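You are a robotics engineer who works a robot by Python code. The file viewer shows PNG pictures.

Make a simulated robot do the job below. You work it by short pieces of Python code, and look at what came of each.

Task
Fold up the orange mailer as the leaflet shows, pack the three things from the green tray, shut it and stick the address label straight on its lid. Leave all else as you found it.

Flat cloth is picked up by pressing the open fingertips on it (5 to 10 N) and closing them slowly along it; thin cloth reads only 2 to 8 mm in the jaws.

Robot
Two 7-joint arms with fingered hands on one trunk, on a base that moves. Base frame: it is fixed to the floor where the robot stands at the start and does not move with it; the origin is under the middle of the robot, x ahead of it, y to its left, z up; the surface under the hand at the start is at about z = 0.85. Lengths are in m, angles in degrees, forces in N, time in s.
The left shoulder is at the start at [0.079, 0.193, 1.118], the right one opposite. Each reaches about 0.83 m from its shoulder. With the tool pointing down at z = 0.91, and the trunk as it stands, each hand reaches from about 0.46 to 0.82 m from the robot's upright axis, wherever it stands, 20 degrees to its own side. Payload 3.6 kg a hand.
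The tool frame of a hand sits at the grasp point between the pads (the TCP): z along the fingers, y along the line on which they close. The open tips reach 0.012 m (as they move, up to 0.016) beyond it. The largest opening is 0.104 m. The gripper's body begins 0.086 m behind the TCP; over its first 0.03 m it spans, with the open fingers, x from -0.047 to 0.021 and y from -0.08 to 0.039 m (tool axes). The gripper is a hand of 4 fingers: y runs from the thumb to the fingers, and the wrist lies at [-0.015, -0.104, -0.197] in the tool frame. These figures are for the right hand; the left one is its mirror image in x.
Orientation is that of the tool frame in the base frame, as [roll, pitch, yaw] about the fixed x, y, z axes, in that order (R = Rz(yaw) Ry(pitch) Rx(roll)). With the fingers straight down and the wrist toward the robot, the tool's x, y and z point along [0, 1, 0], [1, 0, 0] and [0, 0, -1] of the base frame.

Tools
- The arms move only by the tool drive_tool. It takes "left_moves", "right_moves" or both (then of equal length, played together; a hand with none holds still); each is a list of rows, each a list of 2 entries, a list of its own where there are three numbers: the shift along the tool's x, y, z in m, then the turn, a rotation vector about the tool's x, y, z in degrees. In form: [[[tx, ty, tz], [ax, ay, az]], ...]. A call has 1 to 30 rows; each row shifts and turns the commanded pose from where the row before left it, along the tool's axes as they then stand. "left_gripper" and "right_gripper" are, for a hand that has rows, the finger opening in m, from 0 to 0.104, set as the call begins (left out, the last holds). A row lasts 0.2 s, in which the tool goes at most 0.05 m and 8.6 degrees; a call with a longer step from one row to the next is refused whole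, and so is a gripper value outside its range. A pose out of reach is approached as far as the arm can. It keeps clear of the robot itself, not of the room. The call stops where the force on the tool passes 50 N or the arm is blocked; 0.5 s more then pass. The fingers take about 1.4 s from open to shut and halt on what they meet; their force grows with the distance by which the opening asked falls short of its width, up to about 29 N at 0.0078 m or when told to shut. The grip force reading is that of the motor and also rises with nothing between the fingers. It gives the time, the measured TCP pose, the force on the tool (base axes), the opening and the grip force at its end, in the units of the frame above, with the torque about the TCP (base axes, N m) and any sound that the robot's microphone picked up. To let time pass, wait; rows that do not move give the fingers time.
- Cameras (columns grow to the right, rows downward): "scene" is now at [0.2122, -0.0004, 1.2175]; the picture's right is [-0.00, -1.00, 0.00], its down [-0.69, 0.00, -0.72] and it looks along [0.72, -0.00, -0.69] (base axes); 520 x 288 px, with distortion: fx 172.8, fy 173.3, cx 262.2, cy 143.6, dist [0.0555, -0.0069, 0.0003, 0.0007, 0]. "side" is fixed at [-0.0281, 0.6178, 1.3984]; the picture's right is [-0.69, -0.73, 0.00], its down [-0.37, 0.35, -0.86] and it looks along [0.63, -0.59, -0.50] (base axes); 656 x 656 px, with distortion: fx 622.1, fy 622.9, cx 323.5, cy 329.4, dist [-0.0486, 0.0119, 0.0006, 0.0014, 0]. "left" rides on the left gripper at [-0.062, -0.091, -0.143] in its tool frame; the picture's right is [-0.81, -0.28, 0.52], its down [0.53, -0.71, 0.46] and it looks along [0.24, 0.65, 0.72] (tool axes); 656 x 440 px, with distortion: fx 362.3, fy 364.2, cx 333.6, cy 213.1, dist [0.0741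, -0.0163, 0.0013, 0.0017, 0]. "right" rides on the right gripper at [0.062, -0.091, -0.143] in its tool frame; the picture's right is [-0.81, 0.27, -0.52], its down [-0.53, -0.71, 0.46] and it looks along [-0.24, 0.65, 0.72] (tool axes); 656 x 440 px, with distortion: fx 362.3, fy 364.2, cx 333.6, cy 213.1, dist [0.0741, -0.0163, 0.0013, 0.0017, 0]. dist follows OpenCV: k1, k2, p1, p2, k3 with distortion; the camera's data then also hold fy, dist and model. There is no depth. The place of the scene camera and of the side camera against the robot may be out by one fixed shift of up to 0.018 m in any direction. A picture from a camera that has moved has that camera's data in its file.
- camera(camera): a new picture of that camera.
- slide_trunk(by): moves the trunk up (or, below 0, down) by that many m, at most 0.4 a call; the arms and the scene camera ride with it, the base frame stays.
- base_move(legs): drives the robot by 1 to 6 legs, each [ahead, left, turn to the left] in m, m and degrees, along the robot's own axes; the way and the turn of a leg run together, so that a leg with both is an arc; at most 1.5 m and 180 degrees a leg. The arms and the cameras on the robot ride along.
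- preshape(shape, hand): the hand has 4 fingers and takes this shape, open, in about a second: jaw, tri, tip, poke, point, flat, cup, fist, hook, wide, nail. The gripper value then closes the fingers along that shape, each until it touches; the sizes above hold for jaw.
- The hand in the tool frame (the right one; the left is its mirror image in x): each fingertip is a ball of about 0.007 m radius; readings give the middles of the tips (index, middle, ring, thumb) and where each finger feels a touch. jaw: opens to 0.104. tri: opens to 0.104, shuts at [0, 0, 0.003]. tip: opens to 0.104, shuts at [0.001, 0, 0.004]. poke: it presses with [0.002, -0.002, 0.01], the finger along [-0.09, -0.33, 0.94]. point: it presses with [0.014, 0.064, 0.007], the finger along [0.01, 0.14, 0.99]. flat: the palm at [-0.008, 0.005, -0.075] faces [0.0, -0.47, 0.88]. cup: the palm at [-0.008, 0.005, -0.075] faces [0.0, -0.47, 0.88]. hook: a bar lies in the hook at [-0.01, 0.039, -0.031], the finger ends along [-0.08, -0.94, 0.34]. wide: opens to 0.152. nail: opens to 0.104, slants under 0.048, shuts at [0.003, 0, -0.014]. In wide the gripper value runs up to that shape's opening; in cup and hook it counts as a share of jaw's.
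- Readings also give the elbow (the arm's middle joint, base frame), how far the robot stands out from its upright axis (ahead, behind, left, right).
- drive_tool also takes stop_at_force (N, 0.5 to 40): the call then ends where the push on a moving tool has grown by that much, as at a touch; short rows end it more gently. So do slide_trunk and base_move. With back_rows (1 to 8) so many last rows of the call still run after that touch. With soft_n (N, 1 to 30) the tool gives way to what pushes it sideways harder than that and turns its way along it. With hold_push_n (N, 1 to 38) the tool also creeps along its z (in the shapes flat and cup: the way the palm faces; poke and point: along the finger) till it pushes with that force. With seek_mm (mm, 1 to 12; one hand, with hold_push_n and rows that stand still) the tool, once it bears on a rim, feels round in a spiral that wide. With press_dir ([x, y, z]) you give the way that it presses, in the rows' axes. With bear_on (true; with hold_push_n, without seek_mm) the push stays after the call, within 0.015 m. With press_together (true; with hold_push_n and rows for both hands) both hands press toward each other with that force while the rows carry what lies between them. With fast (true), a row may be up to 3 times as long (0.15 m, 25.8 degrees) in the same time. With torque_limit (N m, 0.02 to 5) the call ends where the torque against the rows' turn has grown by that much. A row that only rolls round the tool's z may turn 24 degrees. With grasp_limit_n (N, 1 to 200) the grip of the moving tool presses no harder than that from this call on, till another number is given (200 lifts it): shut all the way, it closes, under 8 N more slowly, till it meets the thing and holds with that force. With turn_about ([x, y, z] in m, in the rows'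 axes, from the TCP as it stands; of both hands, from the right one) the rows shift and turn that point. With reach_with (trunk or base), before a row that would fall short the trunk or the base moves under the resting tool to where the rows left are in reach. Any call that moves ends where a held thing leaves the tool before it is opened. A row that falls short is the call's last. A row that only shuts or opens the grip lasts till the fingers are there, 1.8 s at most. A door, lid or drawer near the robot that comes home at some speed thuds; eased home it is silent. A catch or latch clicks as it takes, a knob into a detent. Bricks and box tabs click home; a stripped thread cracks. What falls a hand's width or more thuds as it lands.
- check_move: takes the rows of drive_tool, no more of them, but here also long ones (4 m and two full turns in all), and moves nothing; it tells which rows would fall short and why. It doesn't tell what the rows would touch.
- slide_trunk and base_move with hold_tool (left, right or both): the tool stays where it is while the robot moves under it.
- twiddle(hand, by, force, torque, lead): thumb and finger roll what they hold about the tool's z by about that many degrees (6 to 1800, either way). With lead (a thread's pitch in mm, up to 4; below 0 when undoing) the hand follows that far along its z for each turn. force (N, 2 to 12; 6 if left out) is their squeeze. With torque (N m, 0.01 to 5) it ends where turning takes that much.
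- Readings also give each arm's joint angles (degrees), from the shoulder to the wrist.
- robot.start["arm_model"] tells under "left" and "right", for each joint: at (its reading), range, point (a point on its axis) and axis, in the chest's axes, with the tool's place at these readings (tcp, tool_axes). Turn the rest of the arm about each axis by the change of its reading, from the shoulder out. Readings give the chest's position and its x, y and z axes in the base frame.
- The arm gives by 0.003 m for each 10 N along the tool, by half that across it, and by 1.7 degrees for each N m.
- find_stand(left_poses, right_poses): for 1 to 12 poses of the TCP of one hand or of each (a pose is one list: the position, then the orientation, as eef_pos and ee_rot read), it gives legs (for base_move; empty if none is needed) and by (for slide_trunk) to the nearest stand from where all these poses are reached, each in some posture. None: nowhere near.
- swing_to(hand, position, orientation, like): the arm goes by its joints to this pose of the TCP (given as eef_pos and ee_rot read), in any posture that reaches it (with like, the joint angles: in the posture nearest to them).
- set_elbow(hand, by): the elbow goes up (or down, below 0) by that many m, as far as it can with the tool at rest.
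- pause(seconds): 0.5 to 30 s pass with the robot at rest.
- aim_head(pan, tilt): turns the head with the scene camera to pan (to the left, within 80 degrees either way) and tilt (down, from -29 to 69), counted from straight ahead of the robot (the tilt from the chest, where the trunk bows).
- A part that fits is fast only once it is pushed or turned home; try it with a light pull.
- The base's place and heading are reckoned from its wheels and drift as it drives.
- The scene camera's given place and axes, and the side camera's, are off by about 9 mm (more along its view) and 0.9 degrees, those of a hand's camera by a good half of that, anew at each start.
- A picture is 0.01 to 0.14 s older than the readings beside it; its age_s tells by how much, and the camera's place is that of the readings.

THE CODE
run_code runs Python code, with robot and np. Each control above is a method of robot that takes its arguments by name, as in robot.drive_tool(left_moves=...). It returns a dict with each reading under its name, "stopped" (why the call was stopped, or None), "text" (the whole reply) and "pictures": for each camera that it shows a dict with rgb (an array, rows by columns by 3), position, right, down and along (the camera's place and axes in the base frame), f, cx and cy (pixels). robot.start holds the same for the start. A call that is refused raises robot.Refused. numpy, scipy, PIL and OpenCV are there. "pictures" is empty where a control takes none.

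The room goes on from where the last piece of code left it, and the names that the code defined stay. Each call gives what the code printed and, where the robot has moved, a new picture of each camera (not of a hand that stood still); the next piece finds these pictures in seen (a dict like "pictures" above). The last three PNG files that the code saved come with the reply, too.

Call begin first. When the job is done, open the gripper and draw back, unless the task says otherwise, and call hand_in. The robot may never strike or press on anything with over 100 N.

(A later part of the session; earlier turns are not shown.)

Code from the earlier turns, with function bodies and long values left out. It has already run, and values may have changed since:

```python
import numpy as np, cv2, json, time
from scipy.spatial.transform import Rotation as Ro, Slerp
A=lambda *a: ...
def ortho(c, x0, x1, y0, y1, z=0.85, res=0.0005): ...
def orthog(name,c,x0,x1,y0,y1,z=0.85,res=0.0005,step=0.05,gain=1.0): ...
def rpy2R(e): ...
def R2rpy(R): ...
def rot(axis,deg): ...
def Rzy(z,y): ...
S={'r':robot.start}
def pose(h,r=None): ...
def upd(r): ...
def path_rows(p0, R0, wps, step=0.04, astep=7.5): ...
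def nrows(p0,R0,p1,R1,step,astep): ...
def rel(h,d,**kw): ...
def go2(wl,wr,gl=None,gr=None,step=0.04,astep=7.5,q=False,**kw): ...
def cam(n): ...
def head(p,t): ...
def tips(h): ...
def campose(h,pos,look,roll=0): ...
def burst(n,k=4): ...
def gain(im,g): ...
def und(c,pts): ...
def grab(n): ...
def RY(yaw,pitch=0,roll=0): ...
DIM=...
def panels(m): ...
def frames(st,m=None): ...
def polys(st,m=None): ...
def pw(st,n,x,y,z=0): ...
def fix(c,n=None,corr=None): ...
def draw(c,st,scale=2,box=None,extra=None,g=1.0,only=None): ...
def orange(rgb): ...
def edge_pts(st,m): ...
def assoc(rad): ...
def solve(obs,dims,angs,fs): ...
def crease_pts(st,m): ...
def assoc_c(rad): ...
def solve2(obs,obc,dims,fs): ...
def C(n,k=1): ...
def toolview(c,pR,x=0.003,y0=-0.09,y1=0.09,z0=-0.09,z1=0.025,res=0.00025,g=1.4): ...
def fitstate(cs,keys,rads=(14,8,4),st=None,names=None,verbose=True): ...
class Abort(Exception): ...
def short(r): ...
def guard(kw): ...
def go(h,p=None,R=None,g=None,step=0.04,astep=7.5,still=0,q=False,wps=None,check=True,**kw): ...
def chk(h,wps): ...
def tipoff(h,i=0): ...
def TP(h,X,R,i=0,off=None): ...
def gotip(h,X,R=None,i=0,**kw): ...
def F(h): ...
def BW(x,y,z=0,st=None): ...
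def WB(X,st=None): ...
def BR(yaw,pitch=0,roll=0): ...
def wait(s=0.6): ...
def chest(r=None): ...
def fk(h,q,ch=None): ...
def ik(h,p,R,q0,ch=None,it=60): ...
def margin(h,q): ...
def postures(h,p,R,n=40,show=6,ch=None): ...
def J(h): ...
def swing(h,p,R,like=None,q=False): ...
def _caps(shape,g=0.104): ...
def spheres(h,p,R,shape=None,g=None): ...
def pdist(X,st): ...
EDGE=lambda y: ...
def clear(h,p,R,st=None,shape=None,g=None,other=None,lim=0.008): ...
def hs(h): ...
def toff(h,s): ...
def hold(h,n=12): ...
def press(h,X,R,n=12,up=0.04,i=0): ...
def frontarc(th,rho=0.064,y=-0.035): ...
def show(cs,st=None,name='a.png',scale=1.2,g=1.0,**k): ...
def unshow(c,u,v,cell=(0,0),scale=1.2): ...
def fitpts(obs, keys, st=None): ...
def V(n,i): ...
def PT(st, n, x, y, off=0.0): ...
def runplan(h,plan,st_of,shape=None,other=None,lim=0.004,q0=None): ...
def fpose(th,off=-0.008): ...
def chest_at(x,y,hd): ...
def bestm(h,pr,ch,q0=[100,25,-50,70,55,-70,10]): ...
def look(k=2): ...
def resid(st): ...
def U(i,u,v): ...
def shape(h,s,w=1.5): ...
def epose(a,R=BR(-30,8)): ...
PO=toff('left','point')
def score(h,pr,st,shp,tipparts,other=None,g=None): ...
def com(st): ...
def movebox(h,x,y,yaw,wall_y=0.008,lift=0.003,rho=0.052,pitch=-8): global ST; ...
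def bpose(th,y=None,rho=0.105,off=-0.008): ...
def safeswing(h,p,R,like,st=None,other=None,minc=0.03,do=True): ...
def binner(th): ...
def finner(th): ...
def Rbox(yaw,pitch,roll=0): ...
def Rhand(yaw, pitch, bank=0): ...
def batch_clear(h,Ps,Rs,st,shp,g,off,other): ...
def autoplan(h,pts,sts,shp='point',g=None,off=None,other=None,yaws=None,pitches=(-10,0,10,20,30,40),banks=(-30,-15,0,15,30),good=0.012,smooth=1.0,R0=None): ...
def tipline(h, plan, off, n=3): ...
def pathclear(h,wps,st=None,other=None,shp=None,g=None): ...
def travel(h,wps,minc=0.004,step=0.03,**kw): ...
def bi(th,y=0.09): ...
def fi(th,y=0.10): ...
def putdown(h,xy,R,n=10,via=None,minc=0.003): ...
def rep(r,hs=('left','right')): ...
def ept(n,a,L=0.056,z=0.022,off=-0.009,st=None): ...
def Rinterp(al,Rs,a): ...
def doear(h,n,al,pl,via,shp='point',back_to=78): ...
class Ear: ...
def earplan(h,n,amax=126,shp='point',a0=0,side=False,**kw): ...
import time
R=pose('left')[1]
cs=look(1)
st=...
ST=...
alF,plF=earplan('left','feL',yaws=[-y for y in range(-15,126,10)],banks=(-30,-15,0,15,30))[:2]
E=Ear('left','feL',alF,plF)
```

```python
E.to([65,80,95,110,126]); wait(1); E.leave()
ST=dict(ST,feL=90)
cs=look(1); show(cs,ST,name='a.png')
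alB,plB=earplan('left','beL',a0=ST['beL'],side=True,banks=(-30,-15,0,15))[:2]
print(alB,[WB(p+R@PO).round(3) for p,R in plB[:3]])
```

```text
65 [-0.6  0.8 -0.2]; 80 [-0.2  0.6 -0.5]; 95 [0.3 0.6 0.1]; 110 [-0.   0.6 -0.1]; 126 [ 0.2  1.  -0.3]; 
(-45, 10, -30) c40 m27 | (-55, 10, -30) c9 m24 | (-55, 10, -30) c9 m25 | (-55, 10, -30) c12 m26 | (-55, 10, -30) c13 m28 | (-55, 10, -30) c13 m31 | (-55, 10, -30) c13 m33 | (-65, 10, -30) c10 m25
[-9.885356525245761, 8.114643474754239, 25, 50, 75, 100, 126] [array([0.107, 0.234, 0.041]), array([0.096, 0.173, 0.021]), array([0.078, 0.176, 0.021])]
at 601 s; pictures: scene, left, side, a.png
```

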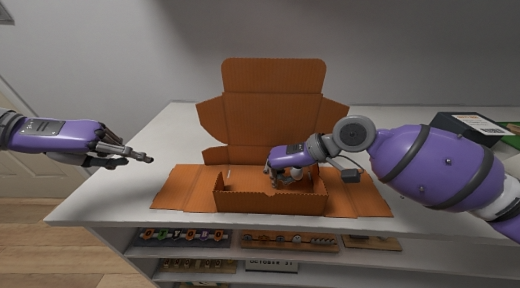

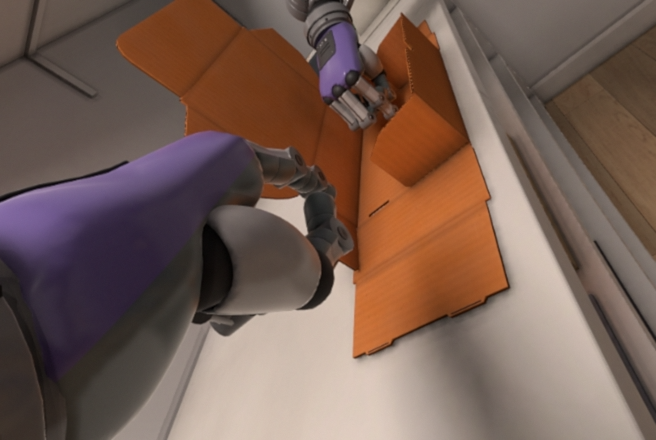

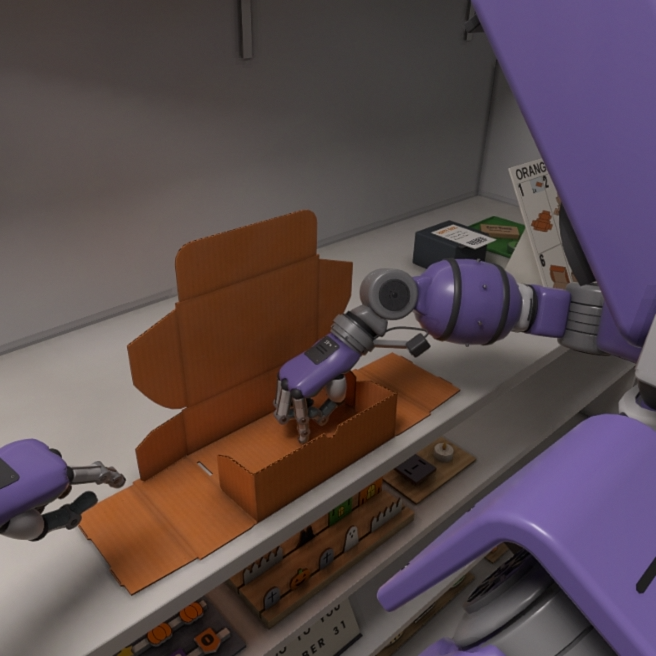

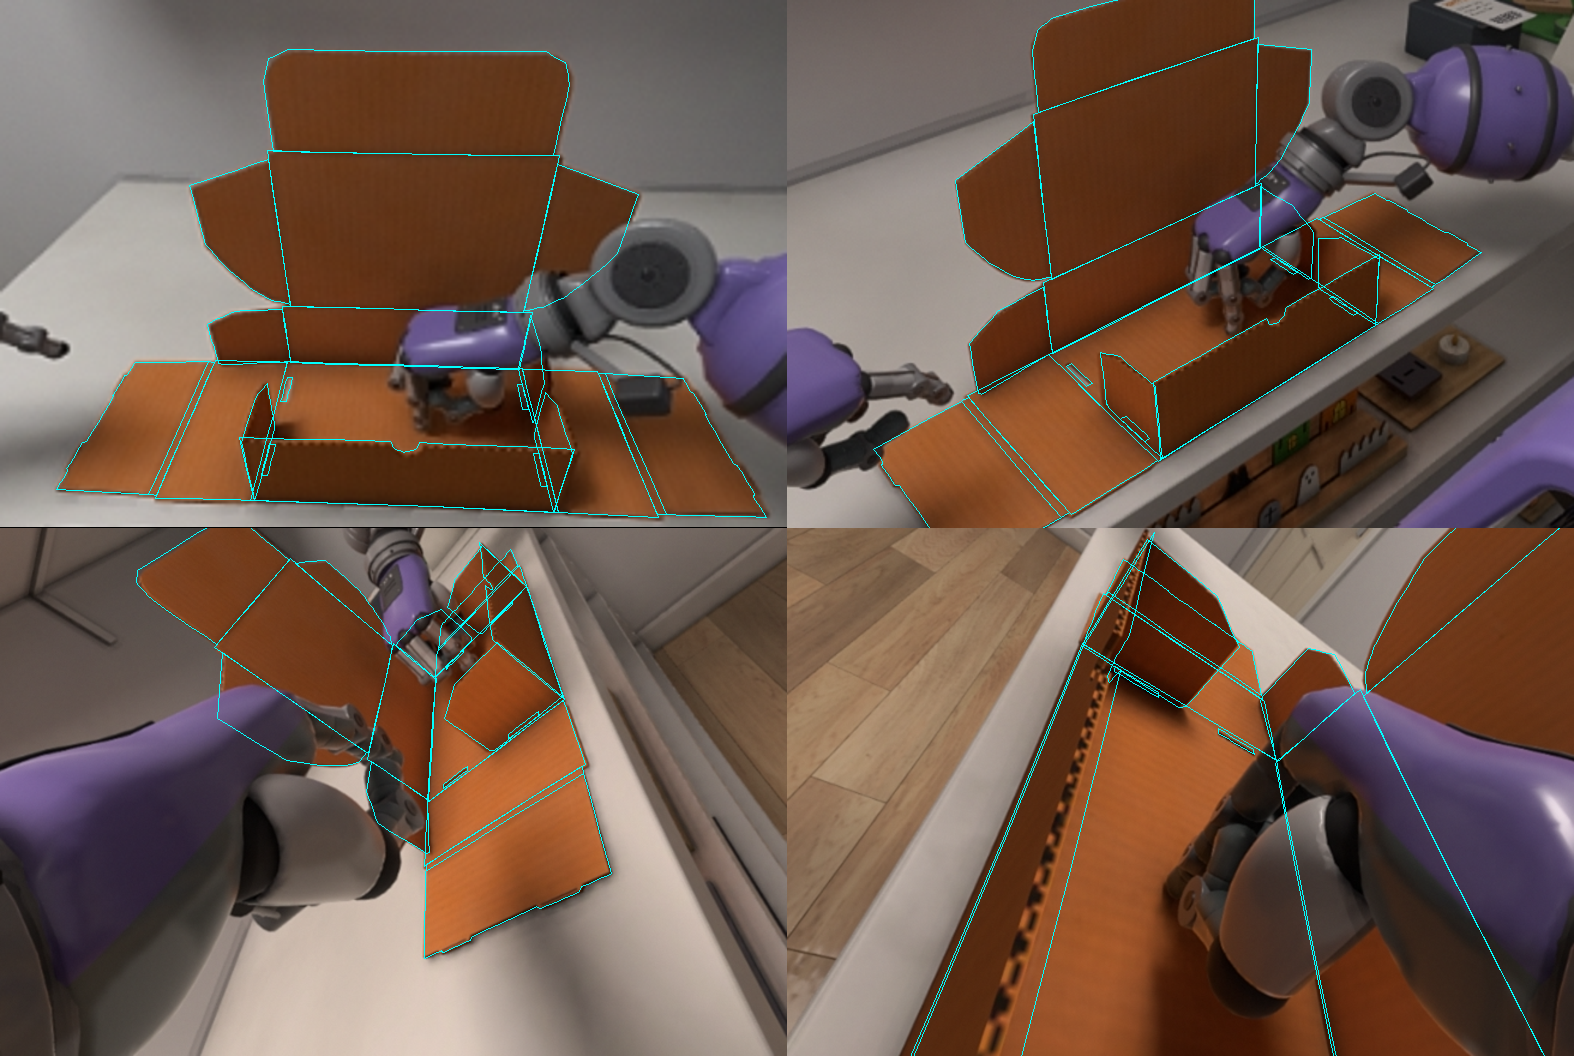

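```python
E=Ear('left','beL',alB,plB)
E.start()
E.to([5,20,35,50])
```

```text
5 [ 0.5  0.  -0.2]; 20 [ 0.2  0.  -0.2]; 35 [ 0.2 -0.  -0. ]; 50 [ 1.   0.5 -0.1];
at 610 s; pictures: scene, left, side
```

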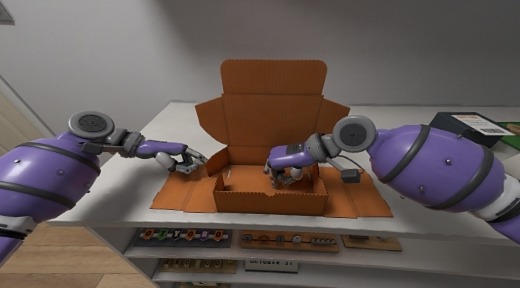

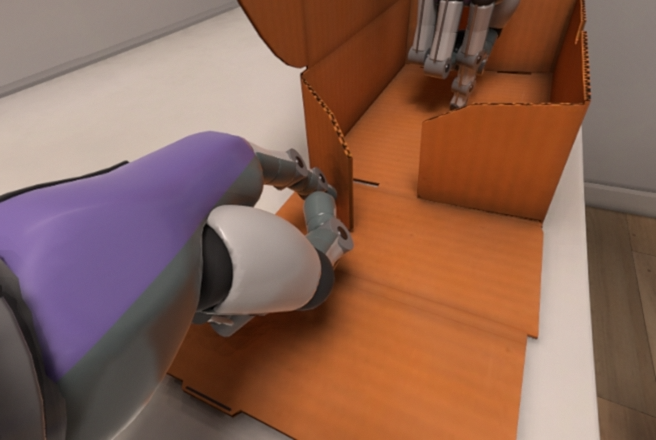

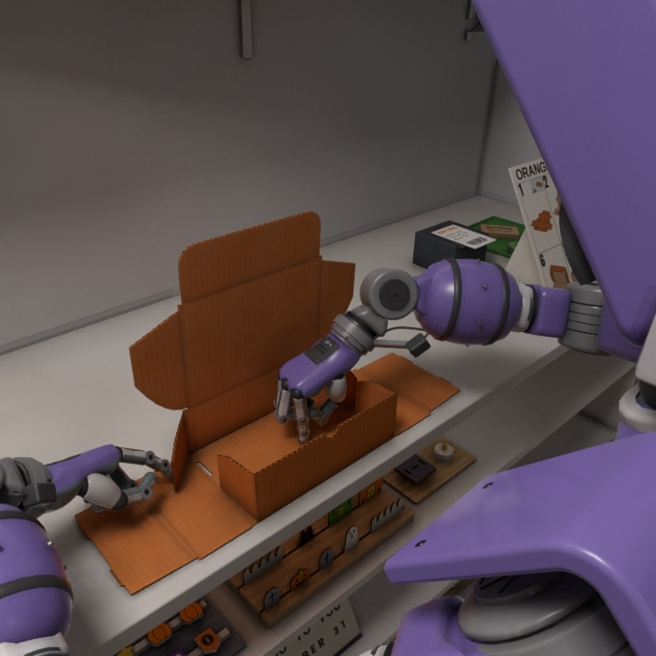

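```python
E.to([65,80,95,110,126]); wait(1); E.leave()
ST=dict(ST,beL=90)
cs=look(1)
st=fitstate(cs,['front','back','lid'],st=ST,names=['wing','tuck'],rads=(6,4,3))
show(cs,st,name='a.png')
```

```text
65 [ 1.1  0.7 -0.1]; 80 [ 0.5  0.7 -0.1]; 95 [ 0.2  0.5 -0. ]; 110 [-0.4  0.4 -0.2]; 126 [ 0.1  1.  -0.1]; 
fit {'front': 92.6, 'back': 86.5, 'lid': 4.1} med 0.26 n 63
at 624 s; pictures: scene, left, side, a.png
```

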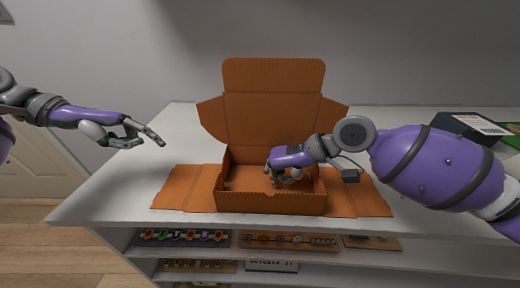

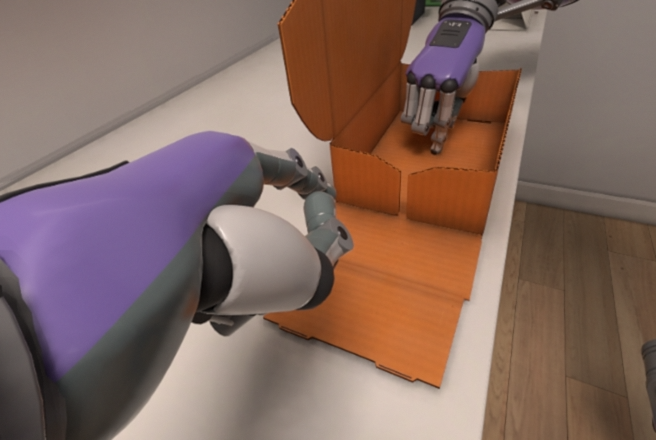

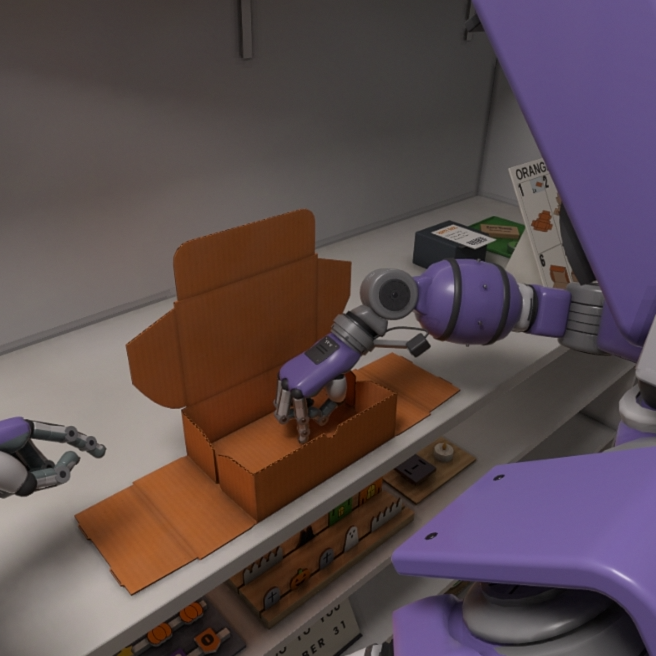

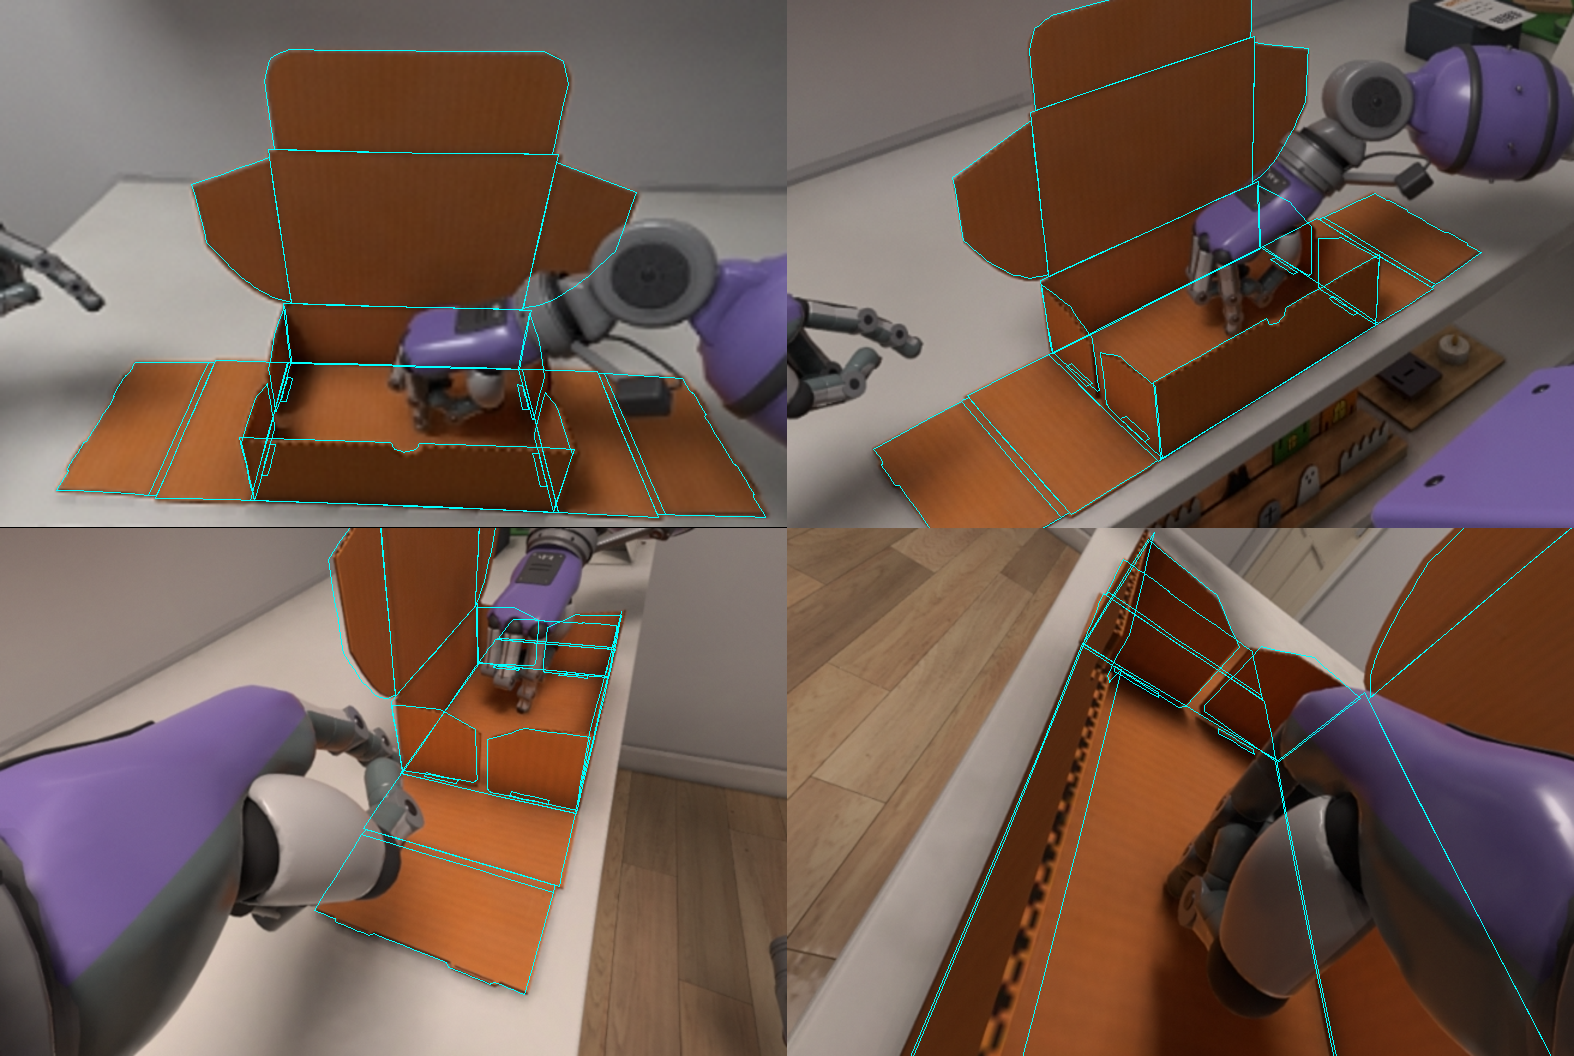

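```python
ST=dict(st,back=88.5,lid=2)
print(com(ST),WB(com(ST)),S['r']['robot x, y, heading'])
o=toff('right','poke')
for ypb in [(80,10,0),(80,10,15),(80,10,-15),(80,10,25),(80,10,-25),(95,10,-20),(95,10,20)]:
    Rr=Rhand(*ypb); pr=TP('right',BW(-0.0685,0.0,0.014),Rr,off=o)
    q,e=ik('right',*pr,J('right')); q2,e2=ik('right',pr[0]+A(-0.058,0,0),Rr,q)
    print(ypb,clear('right',*pr,ST,'poke',lim=0.012),round(margin('right',q)),round(margin('right',q2)),e<1e-3,e2<1e-3)
def sp(side,a,r=0.125,x=-0.060,off=-0.0095,st=None):
    st=dict(st or ST); st['side'+side]=a; s=1 if side=='L' else -1
    return PT(st,'side'+side,x,s*(DIM['w']+r),off),st
ST2=dict(ST,x=0.409)
def scan(h,pts,sts,G,shp='point',ch=None,top=10,off=None,g=None,other=None):
    off=toff(h,shp) if off is None else off; Rs=np.array([Rhand(*x) for x in G]); cl=np.min([batch_clear(h,A(X)-Rs@off,Rs,s,shp,g,off,other) for X,s in zip(pts,sts)],0)
    out=[]
    for i in np.where(cl>0.006)[0]:
        q=A(100,25,-50,70,55,-70,10); m=99
        for X in (pts[0],pts[-1]):
            q,e=ik(h,A(X)-Rs[i]@off,Rs[i],q,ch=ch); m=min(m,margin(h,q) if e<1e-3 and q[1]<95 else -99)
            if m<0: break
        out.append((round(m),round(cl[i]*1000),G[i]))
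    out.sort(key=lambda k:-(min(k[0],30)+min(k[1],14)*2)); print(len(out),out[:top])
P=[sp('L',a,st=ST2) for a in (-4,0,20,45)]
G=[(y,p,b) for y in range(-90,31,15) for p in range(0,91,15) for b in range(-90,91,30)]
t0=time.time()
scan('left',[p[0] for p in P],[dict(p[1],sideL=max(0,p[1]['sideL'])) for p in P],G)
print(time.time()-t0)
```

```text
[0.0243 0.     0.0636] [-0.436  -0.2119 -0.7879] [-0.061, 0.2091, 0.2]
(80, 10, 0) ['floor/itip 7', 'front/index -5', 'front/itip -1', 'front/mid 5', 'front/thbase -10', 'front/thtip -5', 'front/thumb -5', 'table/itip 8'] 31 18 True True
(80, 10, 15) ['floor/itip 7', 'front/index 1', 'front/itip -0', 'front/thbase -10', 'front/thtip -8', 'front/thumb -9', 'table/itip 8'] 43 28 True True
(80, 10, -15) ['floor/itip 7', 'front/index -8', 'front/itip -4', 'front/mid -8', 'front/ring 4', 'front/thbase 2', 'front/thtip 2', 'front/thumb 1', 'table/itip 8'] 21 9 True True
(80, 10, 25) ['floor/itip 7', 'front/index 4', 'front/itip -0', 'front/thbase -2', 'front/thtip -4', 'front/thumb -5', 'table/itip 8'] 50 36 True True
(80, 10, -25) ['floor/itip 7', 'front/index -7', 'front/itip -6', 'front/mid -9', 'front/ring -5', 'front/thbase 9', 'front/thtip 4', 'front/thumb 3', 'table/itip 8'] 15 3 True True
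(95, 10, -20) ['floor/itip 7', 'front/index -7', 'front/itip -6', 'front/mid -9', 'front/ring 4', 'front/thbase -8', 'front/thtip -3', 'front/thumb -4', 'table/itip 8'] 25 13 True True
(95, 10, 20) ['floor/itip 7', 'front/index 1', 'front/itip -0', 'front/thbase 8', 'front/thtip 0', 'front/thumb -1', 'table/itip 8'] 40 42 True True
123 [(35, 14, (-45, 90, -30)), (30, 14, (-30, 90, -30)), (38, 14, (-30, 90, 0)), (30, 14, (-15, 90, 0)), (28, 14, (-60, 90, -30)), (31, 12, (-30, 90, 30)), (37, 12, (-15, 90, 30)), (28, 11, (15, 90, 0)), (29, 10, (-45, 75, -30)), (29, 10, (-30, 75, 0))]
5.711289644241333
at 624 s; pictures: none, as the robot has not moved
```

```python
for ypb in [(105,10,20),(110,5,20),(115,5,20),(105,0,25),(120,10,20),(110,0,30)]:
    Rr=Rhand(*ypb); pr=TP('right',BW(-0.0685,0.0,0.014),Rr,off=o)
    q,e=ik('right',*pr,J('right')); q2,e2=ik('right',pr[0]+A(-0.058,0,0),Rr,q)
    print(ypb,clear('right',*pr,ST,'poke',lim=0.012),round(margin('right',q)),round(margin('right',q2)),e<1e-3,e2<1e-3,fk('right',q)[2][3].round(2))
```

```text
(105, 10, 20) ['floor/itip 7', 'front/index 1', 'front/itip -0', 'front/thtip 4', 'front/thumb 3', 'lid/wrist -6', 'wingR/wrist -7', 'table/itip 8'] 32 38 True True [ 0.28 -0.1   1.01]
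(110, 5, 20) ['floor/itip 7', 'front/index -0', 'front/itip -0', 'front/thtip 6', 'front/thumb 5', 'lid/wrist -15', 'tuck/wrist 4', 'wingR/wrist -7', 'table/itip 8'] 27 33 True True [ 0.3  -0.08  1.02]
(115, 5, 20) ['floor/itip 7', 'front/index -1', 'front/itip -0', 'front/mid 10', 'front/thtip 6', 'front/thumb 7', 'lid/wrist -22', 'tuck/wrist -0', 'wingR/wrist -4', 'table/itip 8'] 23 29 True True [ 0.3  -0.07  1.03]
(105, 0, 25) ['floor/itip 7', 'front/index 1', 'front/itip -0', 'front/thtip 6', 'front/thumb 5', 'lid/wrist -20', 'tuck/wrist -1', 'wingR/wrist -3', 'table/itip 8'] 25 30 True True [ 0.3  -0.07  1.03]
(120, 10, 20) ['floor/itip 7', 'front/index -1', 'front/itip -0', 'front/mid 9', 'front/thtip 8', 'front/thumb 9', 'lid/wrist -33', 'tuck/wrist 6', 'wingR/wrist -13', 'table/itip 8'] 20 27 True True [ 0.3  -0.06  1.02]
(110, 0, 30) ['floor/itip 7', 'front/index 1', 'front/itip -0', 'front/thtip 10', 'front/thumb 9', 'lid/wrist -40', 'tuck/wrist 3', 'wingR/wrist 7', 'table/itip 8'] 17 24 True True [ 0.31 -0.04  1.03]
at 624 s; pictures: none, as the robot has not moved
```

```python
Rr=Rhand(95,15,16); pr=TP('right',BW(-0.0685,0.0,0.014),Rr,off=o)
print(clear('right',*pr,ST,'poke',lim=0.012))
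rel('right',(0,0,0.016),step=0.008,q=True)
travel('right',[TP('right',BW(-0.035,-0.005,0.02),pose('right')[1]),TP('right',BW(-0.055,0.0,0.015),Rr)],minc=0.003)
r=go('right',wps=[TP('right',BW(-0.0685-0.056,0.0,0.015),Rr)],step=0.006,still=2)
st=dict(ST,x=ST['x']-0.056)
rel('right',(0.015,0,0.003),step=0.008,q=True)
cs=look(1)
st=fitstate(cs,['x','y','yaw','back','lid','front'],st=st,names=['wing','tuck','in','slot','front'],rads=(10,6,3))
show(cs,st,name='a.png')
```

```text
['floor/itip 7', 'front/index 1', 'front/itip -0', 'front/thbase 4', 'front/thtip -2', 'front/thumb -3', 'table/itip 8']
  right [0.3442, 0.2035, 0.8679] [165.2, -16.0, -176.7] F [0.2, -0.1, 0.7] w 0.0001 g 0.1 
fit {'x': 0.4108, 'y': 0.204, 'yaw': -4.8, 'back': 93.5, 'lid': -4.1, 'front': 89.5} med 0.47 n 155
at 630 s; pictures: scene, right, side, a.png
```

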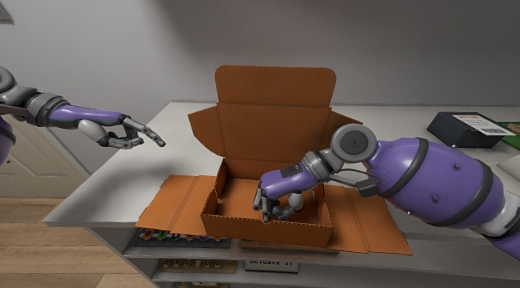

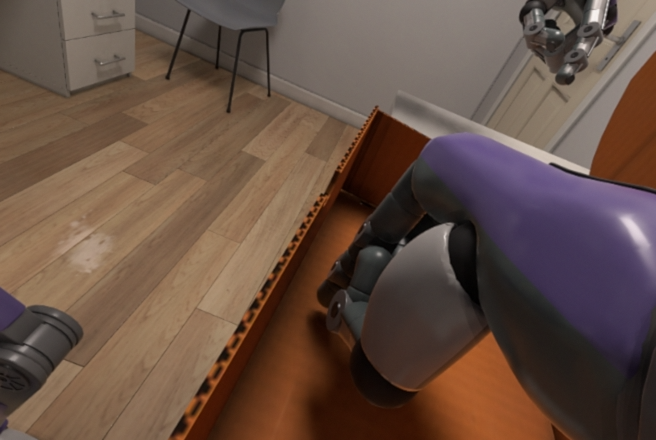

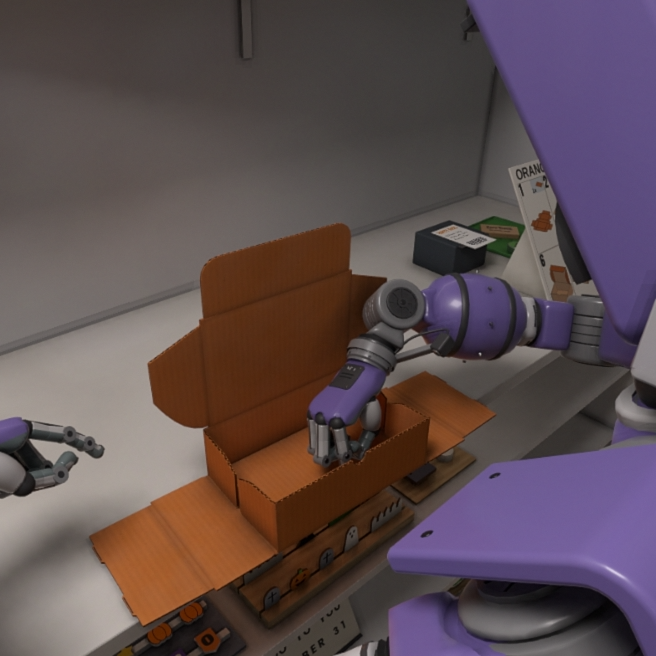

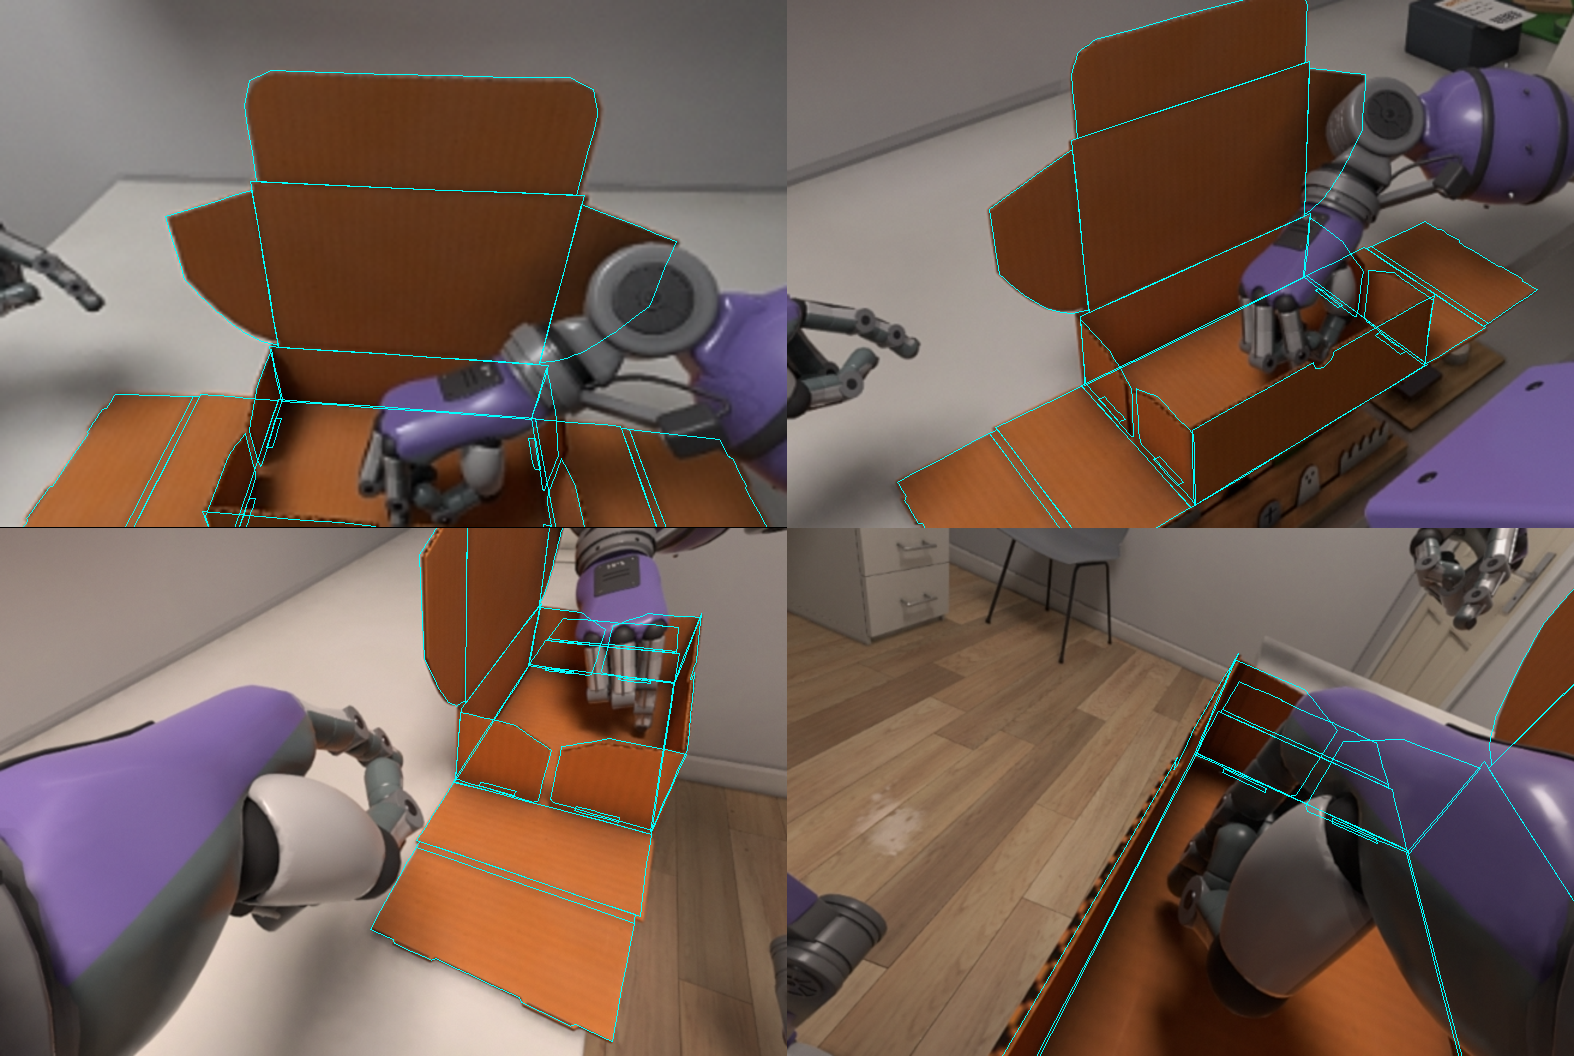

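```python
ST=dict(st,back=90,lid=-0.5)
Rr=Rhand(95,20,14)
travel('right',[TP('right',BW(-0.055,0.06,0.016),Rr)],minc=0.002)
r=go('right',wps=[TP('right',BW(-0.0685-0.008,0.06,0.015),Rr)],step=0.004,still=2)
rel('right',(0.02,0,0.003),step=0.008,q=True)
cs=look(1)
st=fitstate(cs,['x','y','yaw','back','lid','front'],st=dict(ST,x=ST['x']-0.005,yaw=-2.5),names=['wing','tuck','in','slot','front'],rads=(10,6,3))
show(cs,st,name='a.png')
for s in 'LR':
    X=PT(st,'in'+s,-0.072,(1 if s=='L' else -1)*0.245); print(s,X,EDGE(X[1])-X[0])
```

```text
right [0.3424, 0.2683, 0.869] [160.1, -13.9, 179.8] F [-0.1, 0.8, 0.1] w 0.0001 g 0.0 
fit {'x': 0.4039, 'y': 0.2063, 'yaw': -4.0, 'back': 89.9, 'lid': 1.0, 'front': 91.5} med 0.5 n 157
L [0.349  0.4557 0.8508] 0.025610380082145834
R [ 0.3152 -0.0331  0.8508] 0.04486033312993026
at 634 s; pictures: scene, right, side, a.png
```

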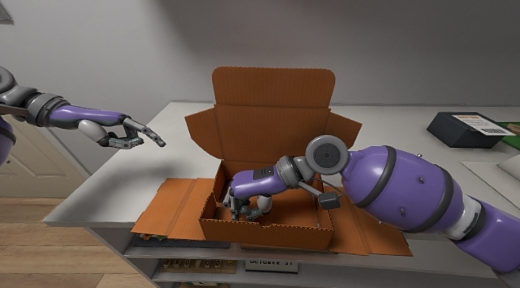

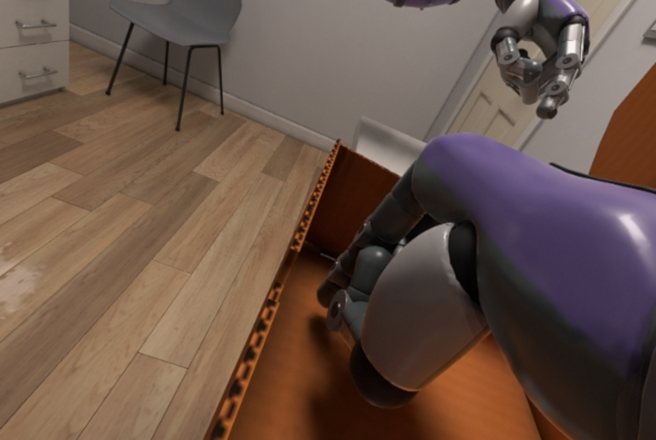

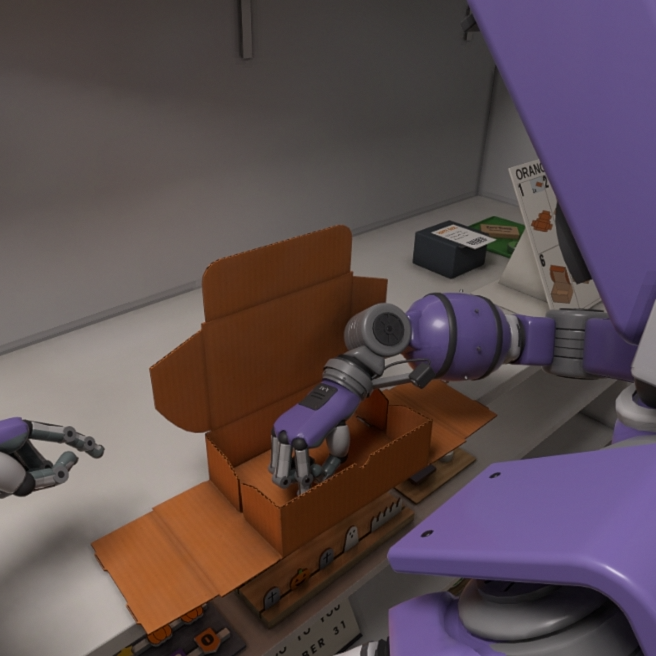

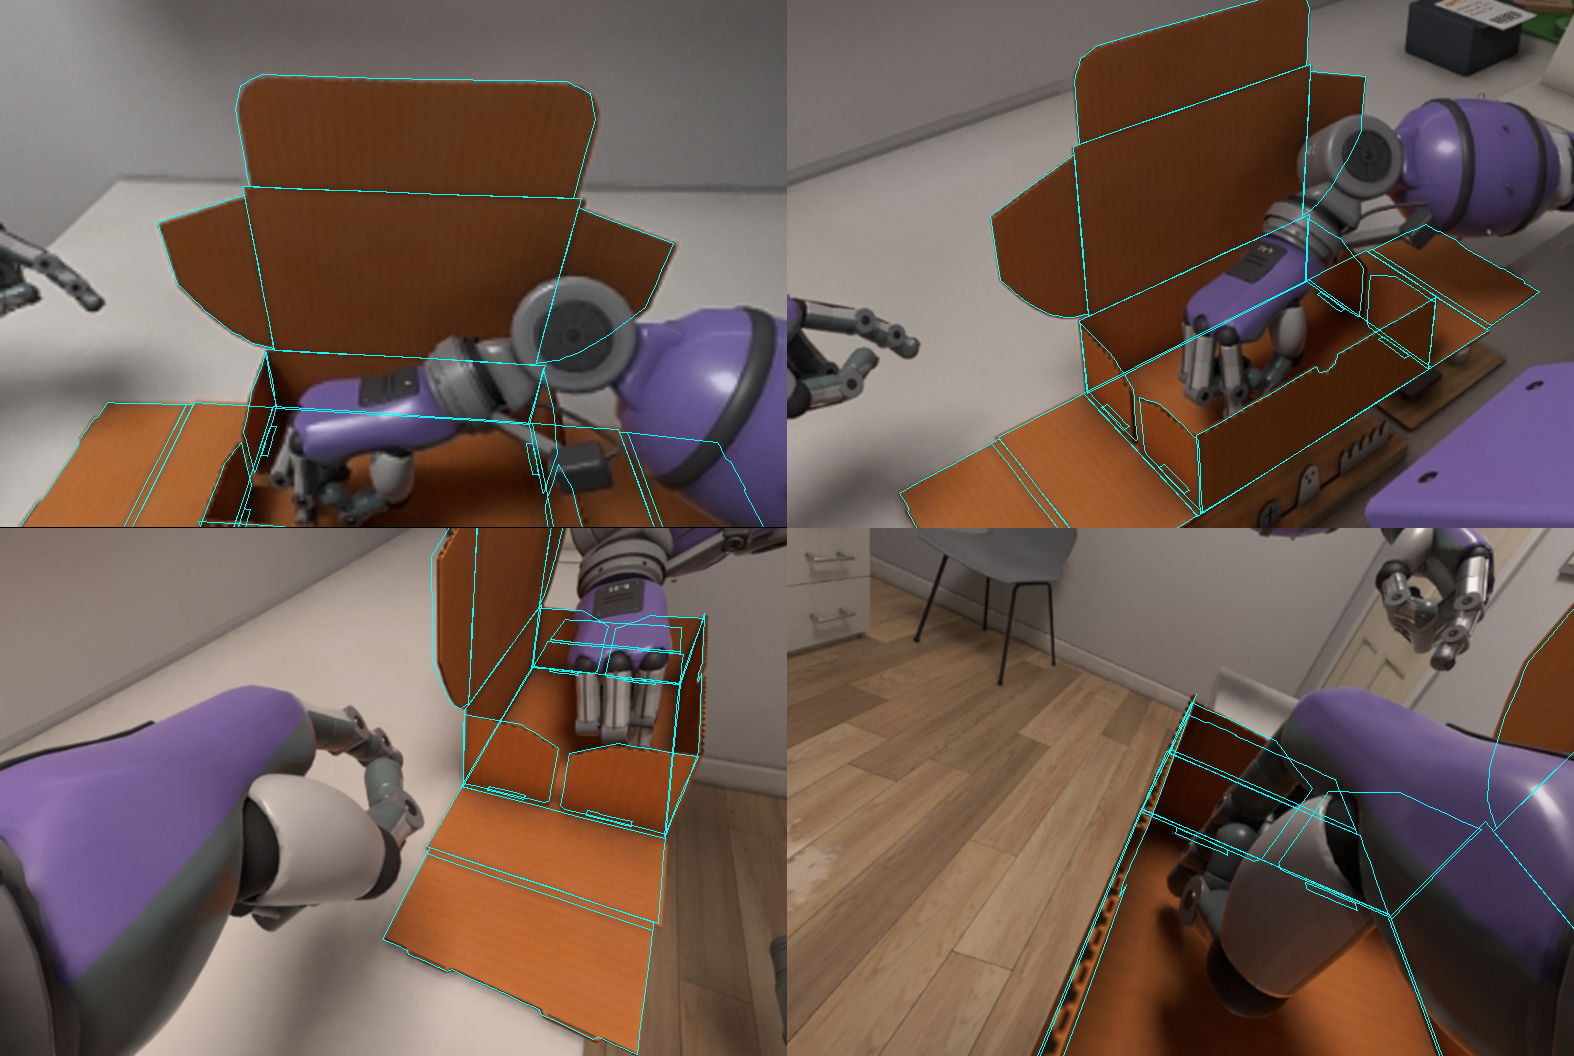

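```python
ST=dict(st,front=89,back=90,lid=1)
putdown('right',(0.012,-0.01),Rhand(78,10),30,via=[(-0.03,0.02,0.025)])
def flapplan(h,side,als=(-8,0,20,45,70,90),r=0.115,x=-0.060,**kw):
    P=[sp(side,a,r=r,x=x) for a in als]; pts=[p[0] for p in P]; sts=[dict(p[1],**{'side'+side:max(0,a)}) for p,a in zip(P,als)]
    pre=pts[0]+rot([0,0,1],ST['yaw'])@A(-0.05,0,0)
    o='left' if h=='right' else 'right'
    return list(als),autoplan(h,[pre]+pts,[sts[0]]+sts,other=hs(o),**kw)[0]
alS,plS=flapplan('left','L',yaws=(-60,-45,-30,-15),pitches=(45,60,75,90),banks=(-45,-30,-15,0,15),smooth=2)
for p,R in plS:
    q,e=ik('left',p,R,A(100,25,-50,70,55,-70,10)); print(p.round(3),q.round(),[x.round(2) for x in fk('left',q)[2][3:6:2]],clear('left',p,R,ST,'point',lim=0.02) if p[2]<0.85 else '')
print(J('left'))
```

```text
t 637.5 STOP: stopped in row 7 (right hand): the force on the tool changed by as much as was asked; the commanded 
  right [0.4167, 0.195, 0.8622] [169.9, 0.1, 164.1] F [-0.2, -0.5, 0.5] w 0.0001 g 0.1 
hold right [-0.5  0.6 29.2] [ 0.0104 -0.0089  0.0075]
(-15, 75, -45) c49 m1 | (-15, 75, -45) c18 m2 | (-15, 75, -45) c10 m3 | (-15, 75, -45) c11 m3 | (-15, 75, -45) c12 m2 | (-15, 75, -45) c11 m1 | (-15, 75, -45) c11 m1
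[0.283 0.419 0.773] [-11.  -0.  12. 108. -14.  42.  68.] [array([-0.18,  0.41,  0.87]), array([0.07, 0.47, 0.73])] []
[0.333 0.416 0.773] [ -4.   2.   9. 106. -11.  36.  66.] [array([-0.14,  0.42,  0.85]), array([0.12, 0.46, 0.73])] ['inL/index 19', 'inL/itip 17', 'table/index 18', 'table/itip 7']
[0.333 0.418 0.789] [ -5.   3.   9. 110. -12.  33.  67.] [array([-0.15,  0.42,  0.85]), array([0.12, 0.47, 0.74])] ['inL/index 3', 'inL/itip 2', 'table/index 18', 'table/itip 7']
[0.333 0.415 0.829] [ -7.   2.  10. 119. -16.  27.  71.] [array([-0.16,  0.42,  0.86]), array([0.12, 0.46, 0.78])] ['inL/index 19', 'inL/itip 20', 'inL/mid 19']
[0.331 0.391 0.873] [ -9.  -1.   8. 129. -24.  19.  77.] [array([-0.17,  0.4 ,  0.86]), array([0.12, 0.44, 0.83])] 
[0.328 0.352 0.904] [-11.  -6.   2. 136. -40.  15.  85.] [array([-0.17,  0.37,  0.87]), array([0.11, 0.4 , 0.86])] 
[0.326 0.313 0.914] [-13. -15.  -3. 138. -56.  17.  92.] [array([-0.17,  0.32,  0.88]), array([0.11, 0.36, 0.87])] 
[  82.2   47.8  -17.3   69.4  103.1 -101.4  -30.1]
at 639 s; pictures: scene, right, side
```

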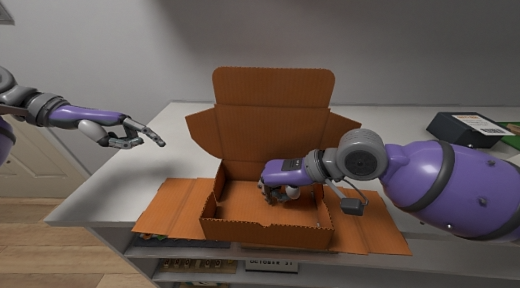

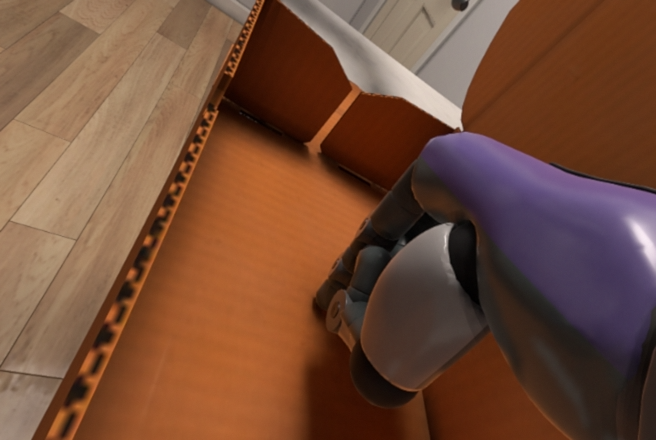

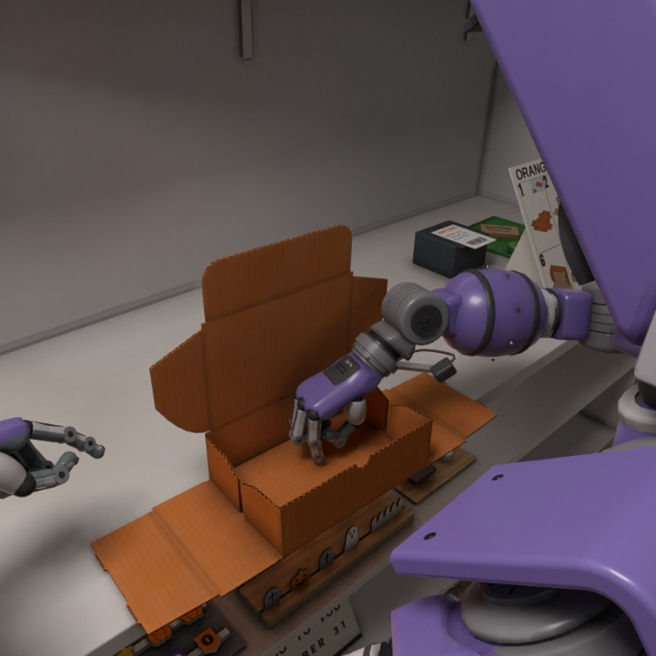

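```python
def simpath(h,wps,q0=None,p0R0=None,n=6,ch=None):
    q=J(h) if q0 is None else q0; p0,R0=pose(h) if p0R0 is None else p0R0; out=[]
    for p1,R1 in wps:
        rv=Ro.from_matrix(R0.T@R1).as_rotvec(); m=99
        for s in np.linspace(0,1,n+1)[1:]:
            q,e=ik(h,p0+(p1-p0)*s,R0@Ro.from_rotvec(rv*s).as_matrix(),q,ch=ch); m=min(m,margin(h,q) if e<1e-3 else -99)
        out.append(round(m)); p0,R0=p1,R1
    return out,q
for ypb in [(-45,90,-30),(-45,75,-30),(-45,75,-45),(-60,75,-45),(-60,70,-60),(-30,80,-15),(-60,60,-60),(-45,65,-45)]:
    R=Rhand(*ypb); P=[sp('L',a,r=0.115) for a in (-8,0,20,45,70,90)]
    pre=P[0][0]+A(-0.05,0,0)
    wps=[(pre+A(-0.02,0.05,0.14)-R@PO,R),(pre-R@PO,R)]+[(p[0]-R@PO,R) for p in P]
    m,q=simpath('left',wps)
    cl=[batch_clear('left',w[0][None],R[None],dict(p[1],sideL=max(0,p[1]['sideL'])),'point',None,PO,hs('right'))[0] for w,p in zip(wps[2:],P)]
    print(ypb,m,q.round(),(np.array(cl)*1000).round(),fk('left',q)[2][3].round(2))
```

```text
(-45, 90, -30) [21, 18, 18, 19, 18, 14, 10, 5] [  8. -18.  22. 119. 120. -61. -73.] [19. 14. 14. 14. 14. 14.] [-0.08  0.32  0.83]
(-45, 75, -30) [27, 25, 25, 27, 27, 25, 22, 17] [  6.  -4.  22. 127. 111. -56. -56.] [19. 10. 14. 14. 14. 14.] [-0.09  0.39  0.82]
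(-45, 75, -45) [23, 22, 23, 25, 25, 24, 16, 12] [  1.  -5.  19. 132. 106. -49. -40.] [19. 10. 14. 14. 14. 14.] [-0.12  0.39  0.84]
(-60, 75, -45) [23, 28, 33, 35, 36, 36, 25, 20] [  8.  10.  19. 124. 116. -56. -36.] [19.  9. 14. 14. 14. 14.] [-0.08  0.47  0.83]
(-60, 70, -60) [22, 30, 37, 39, 39, 30, 20, 14] [  4.  17.  19. 130. 112. -51. -15.] [19.  6. 14. 14. 14. 14.] [-0.09  0.5   0.84]
(-30, 80, -15) [20, 15, 15, 17, 16, 13, 8, 3] [  7. -20.  25. 126. 112. -60. -83.] [19. 12. 14. 14. 14. 14.] [-0.08  0.31  0.84]
(-60, 60, -60) [20, 29, 34, 36, 37, 34, 24, 18] [  9.  27.  19. 126. 115. -56. -11.] [18.  2. 13. 14. 14. 14.] [-0.07  0.55  0.86]
(-45, 65, -45) [24, 27, 30, 32, 33, 25, 15, 10] [  3.   7.  21. 134. 102. -50. -28.] [19.  6. 12. 14. 14. 14.] [-0.11  0.45  0.83]
at 639 s; pictures: none, as the robot has not moved
```

```python
RS=Rhand(-58,78,-42)
P0=sp('L',-8,r=0.115)[0]; pre=P0+A(-0.045,0,0)
travel('left',[(pre+A(-0.02,0.06,0.14)-RS@PO,RS)],minc=0.02,astep=6)
travel('left',[(pre-RS@PO,RS)],minc=0.015,step=0.02)
print(J('left'),WB(tips('left')[0]),F('left'),F('right'))
cs=look(1); show(cs,ST,name='a.png')
```

```text
[  8.9  11.   27.8  87.7 132.9 -80.8 -66.7] [-0.1056  0.2298 -0.0254] [ 0.3  0.3 -0.1] [-1.1  1.4 29.4]
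at 645 s; pictures: scene, left, side, a.png
```

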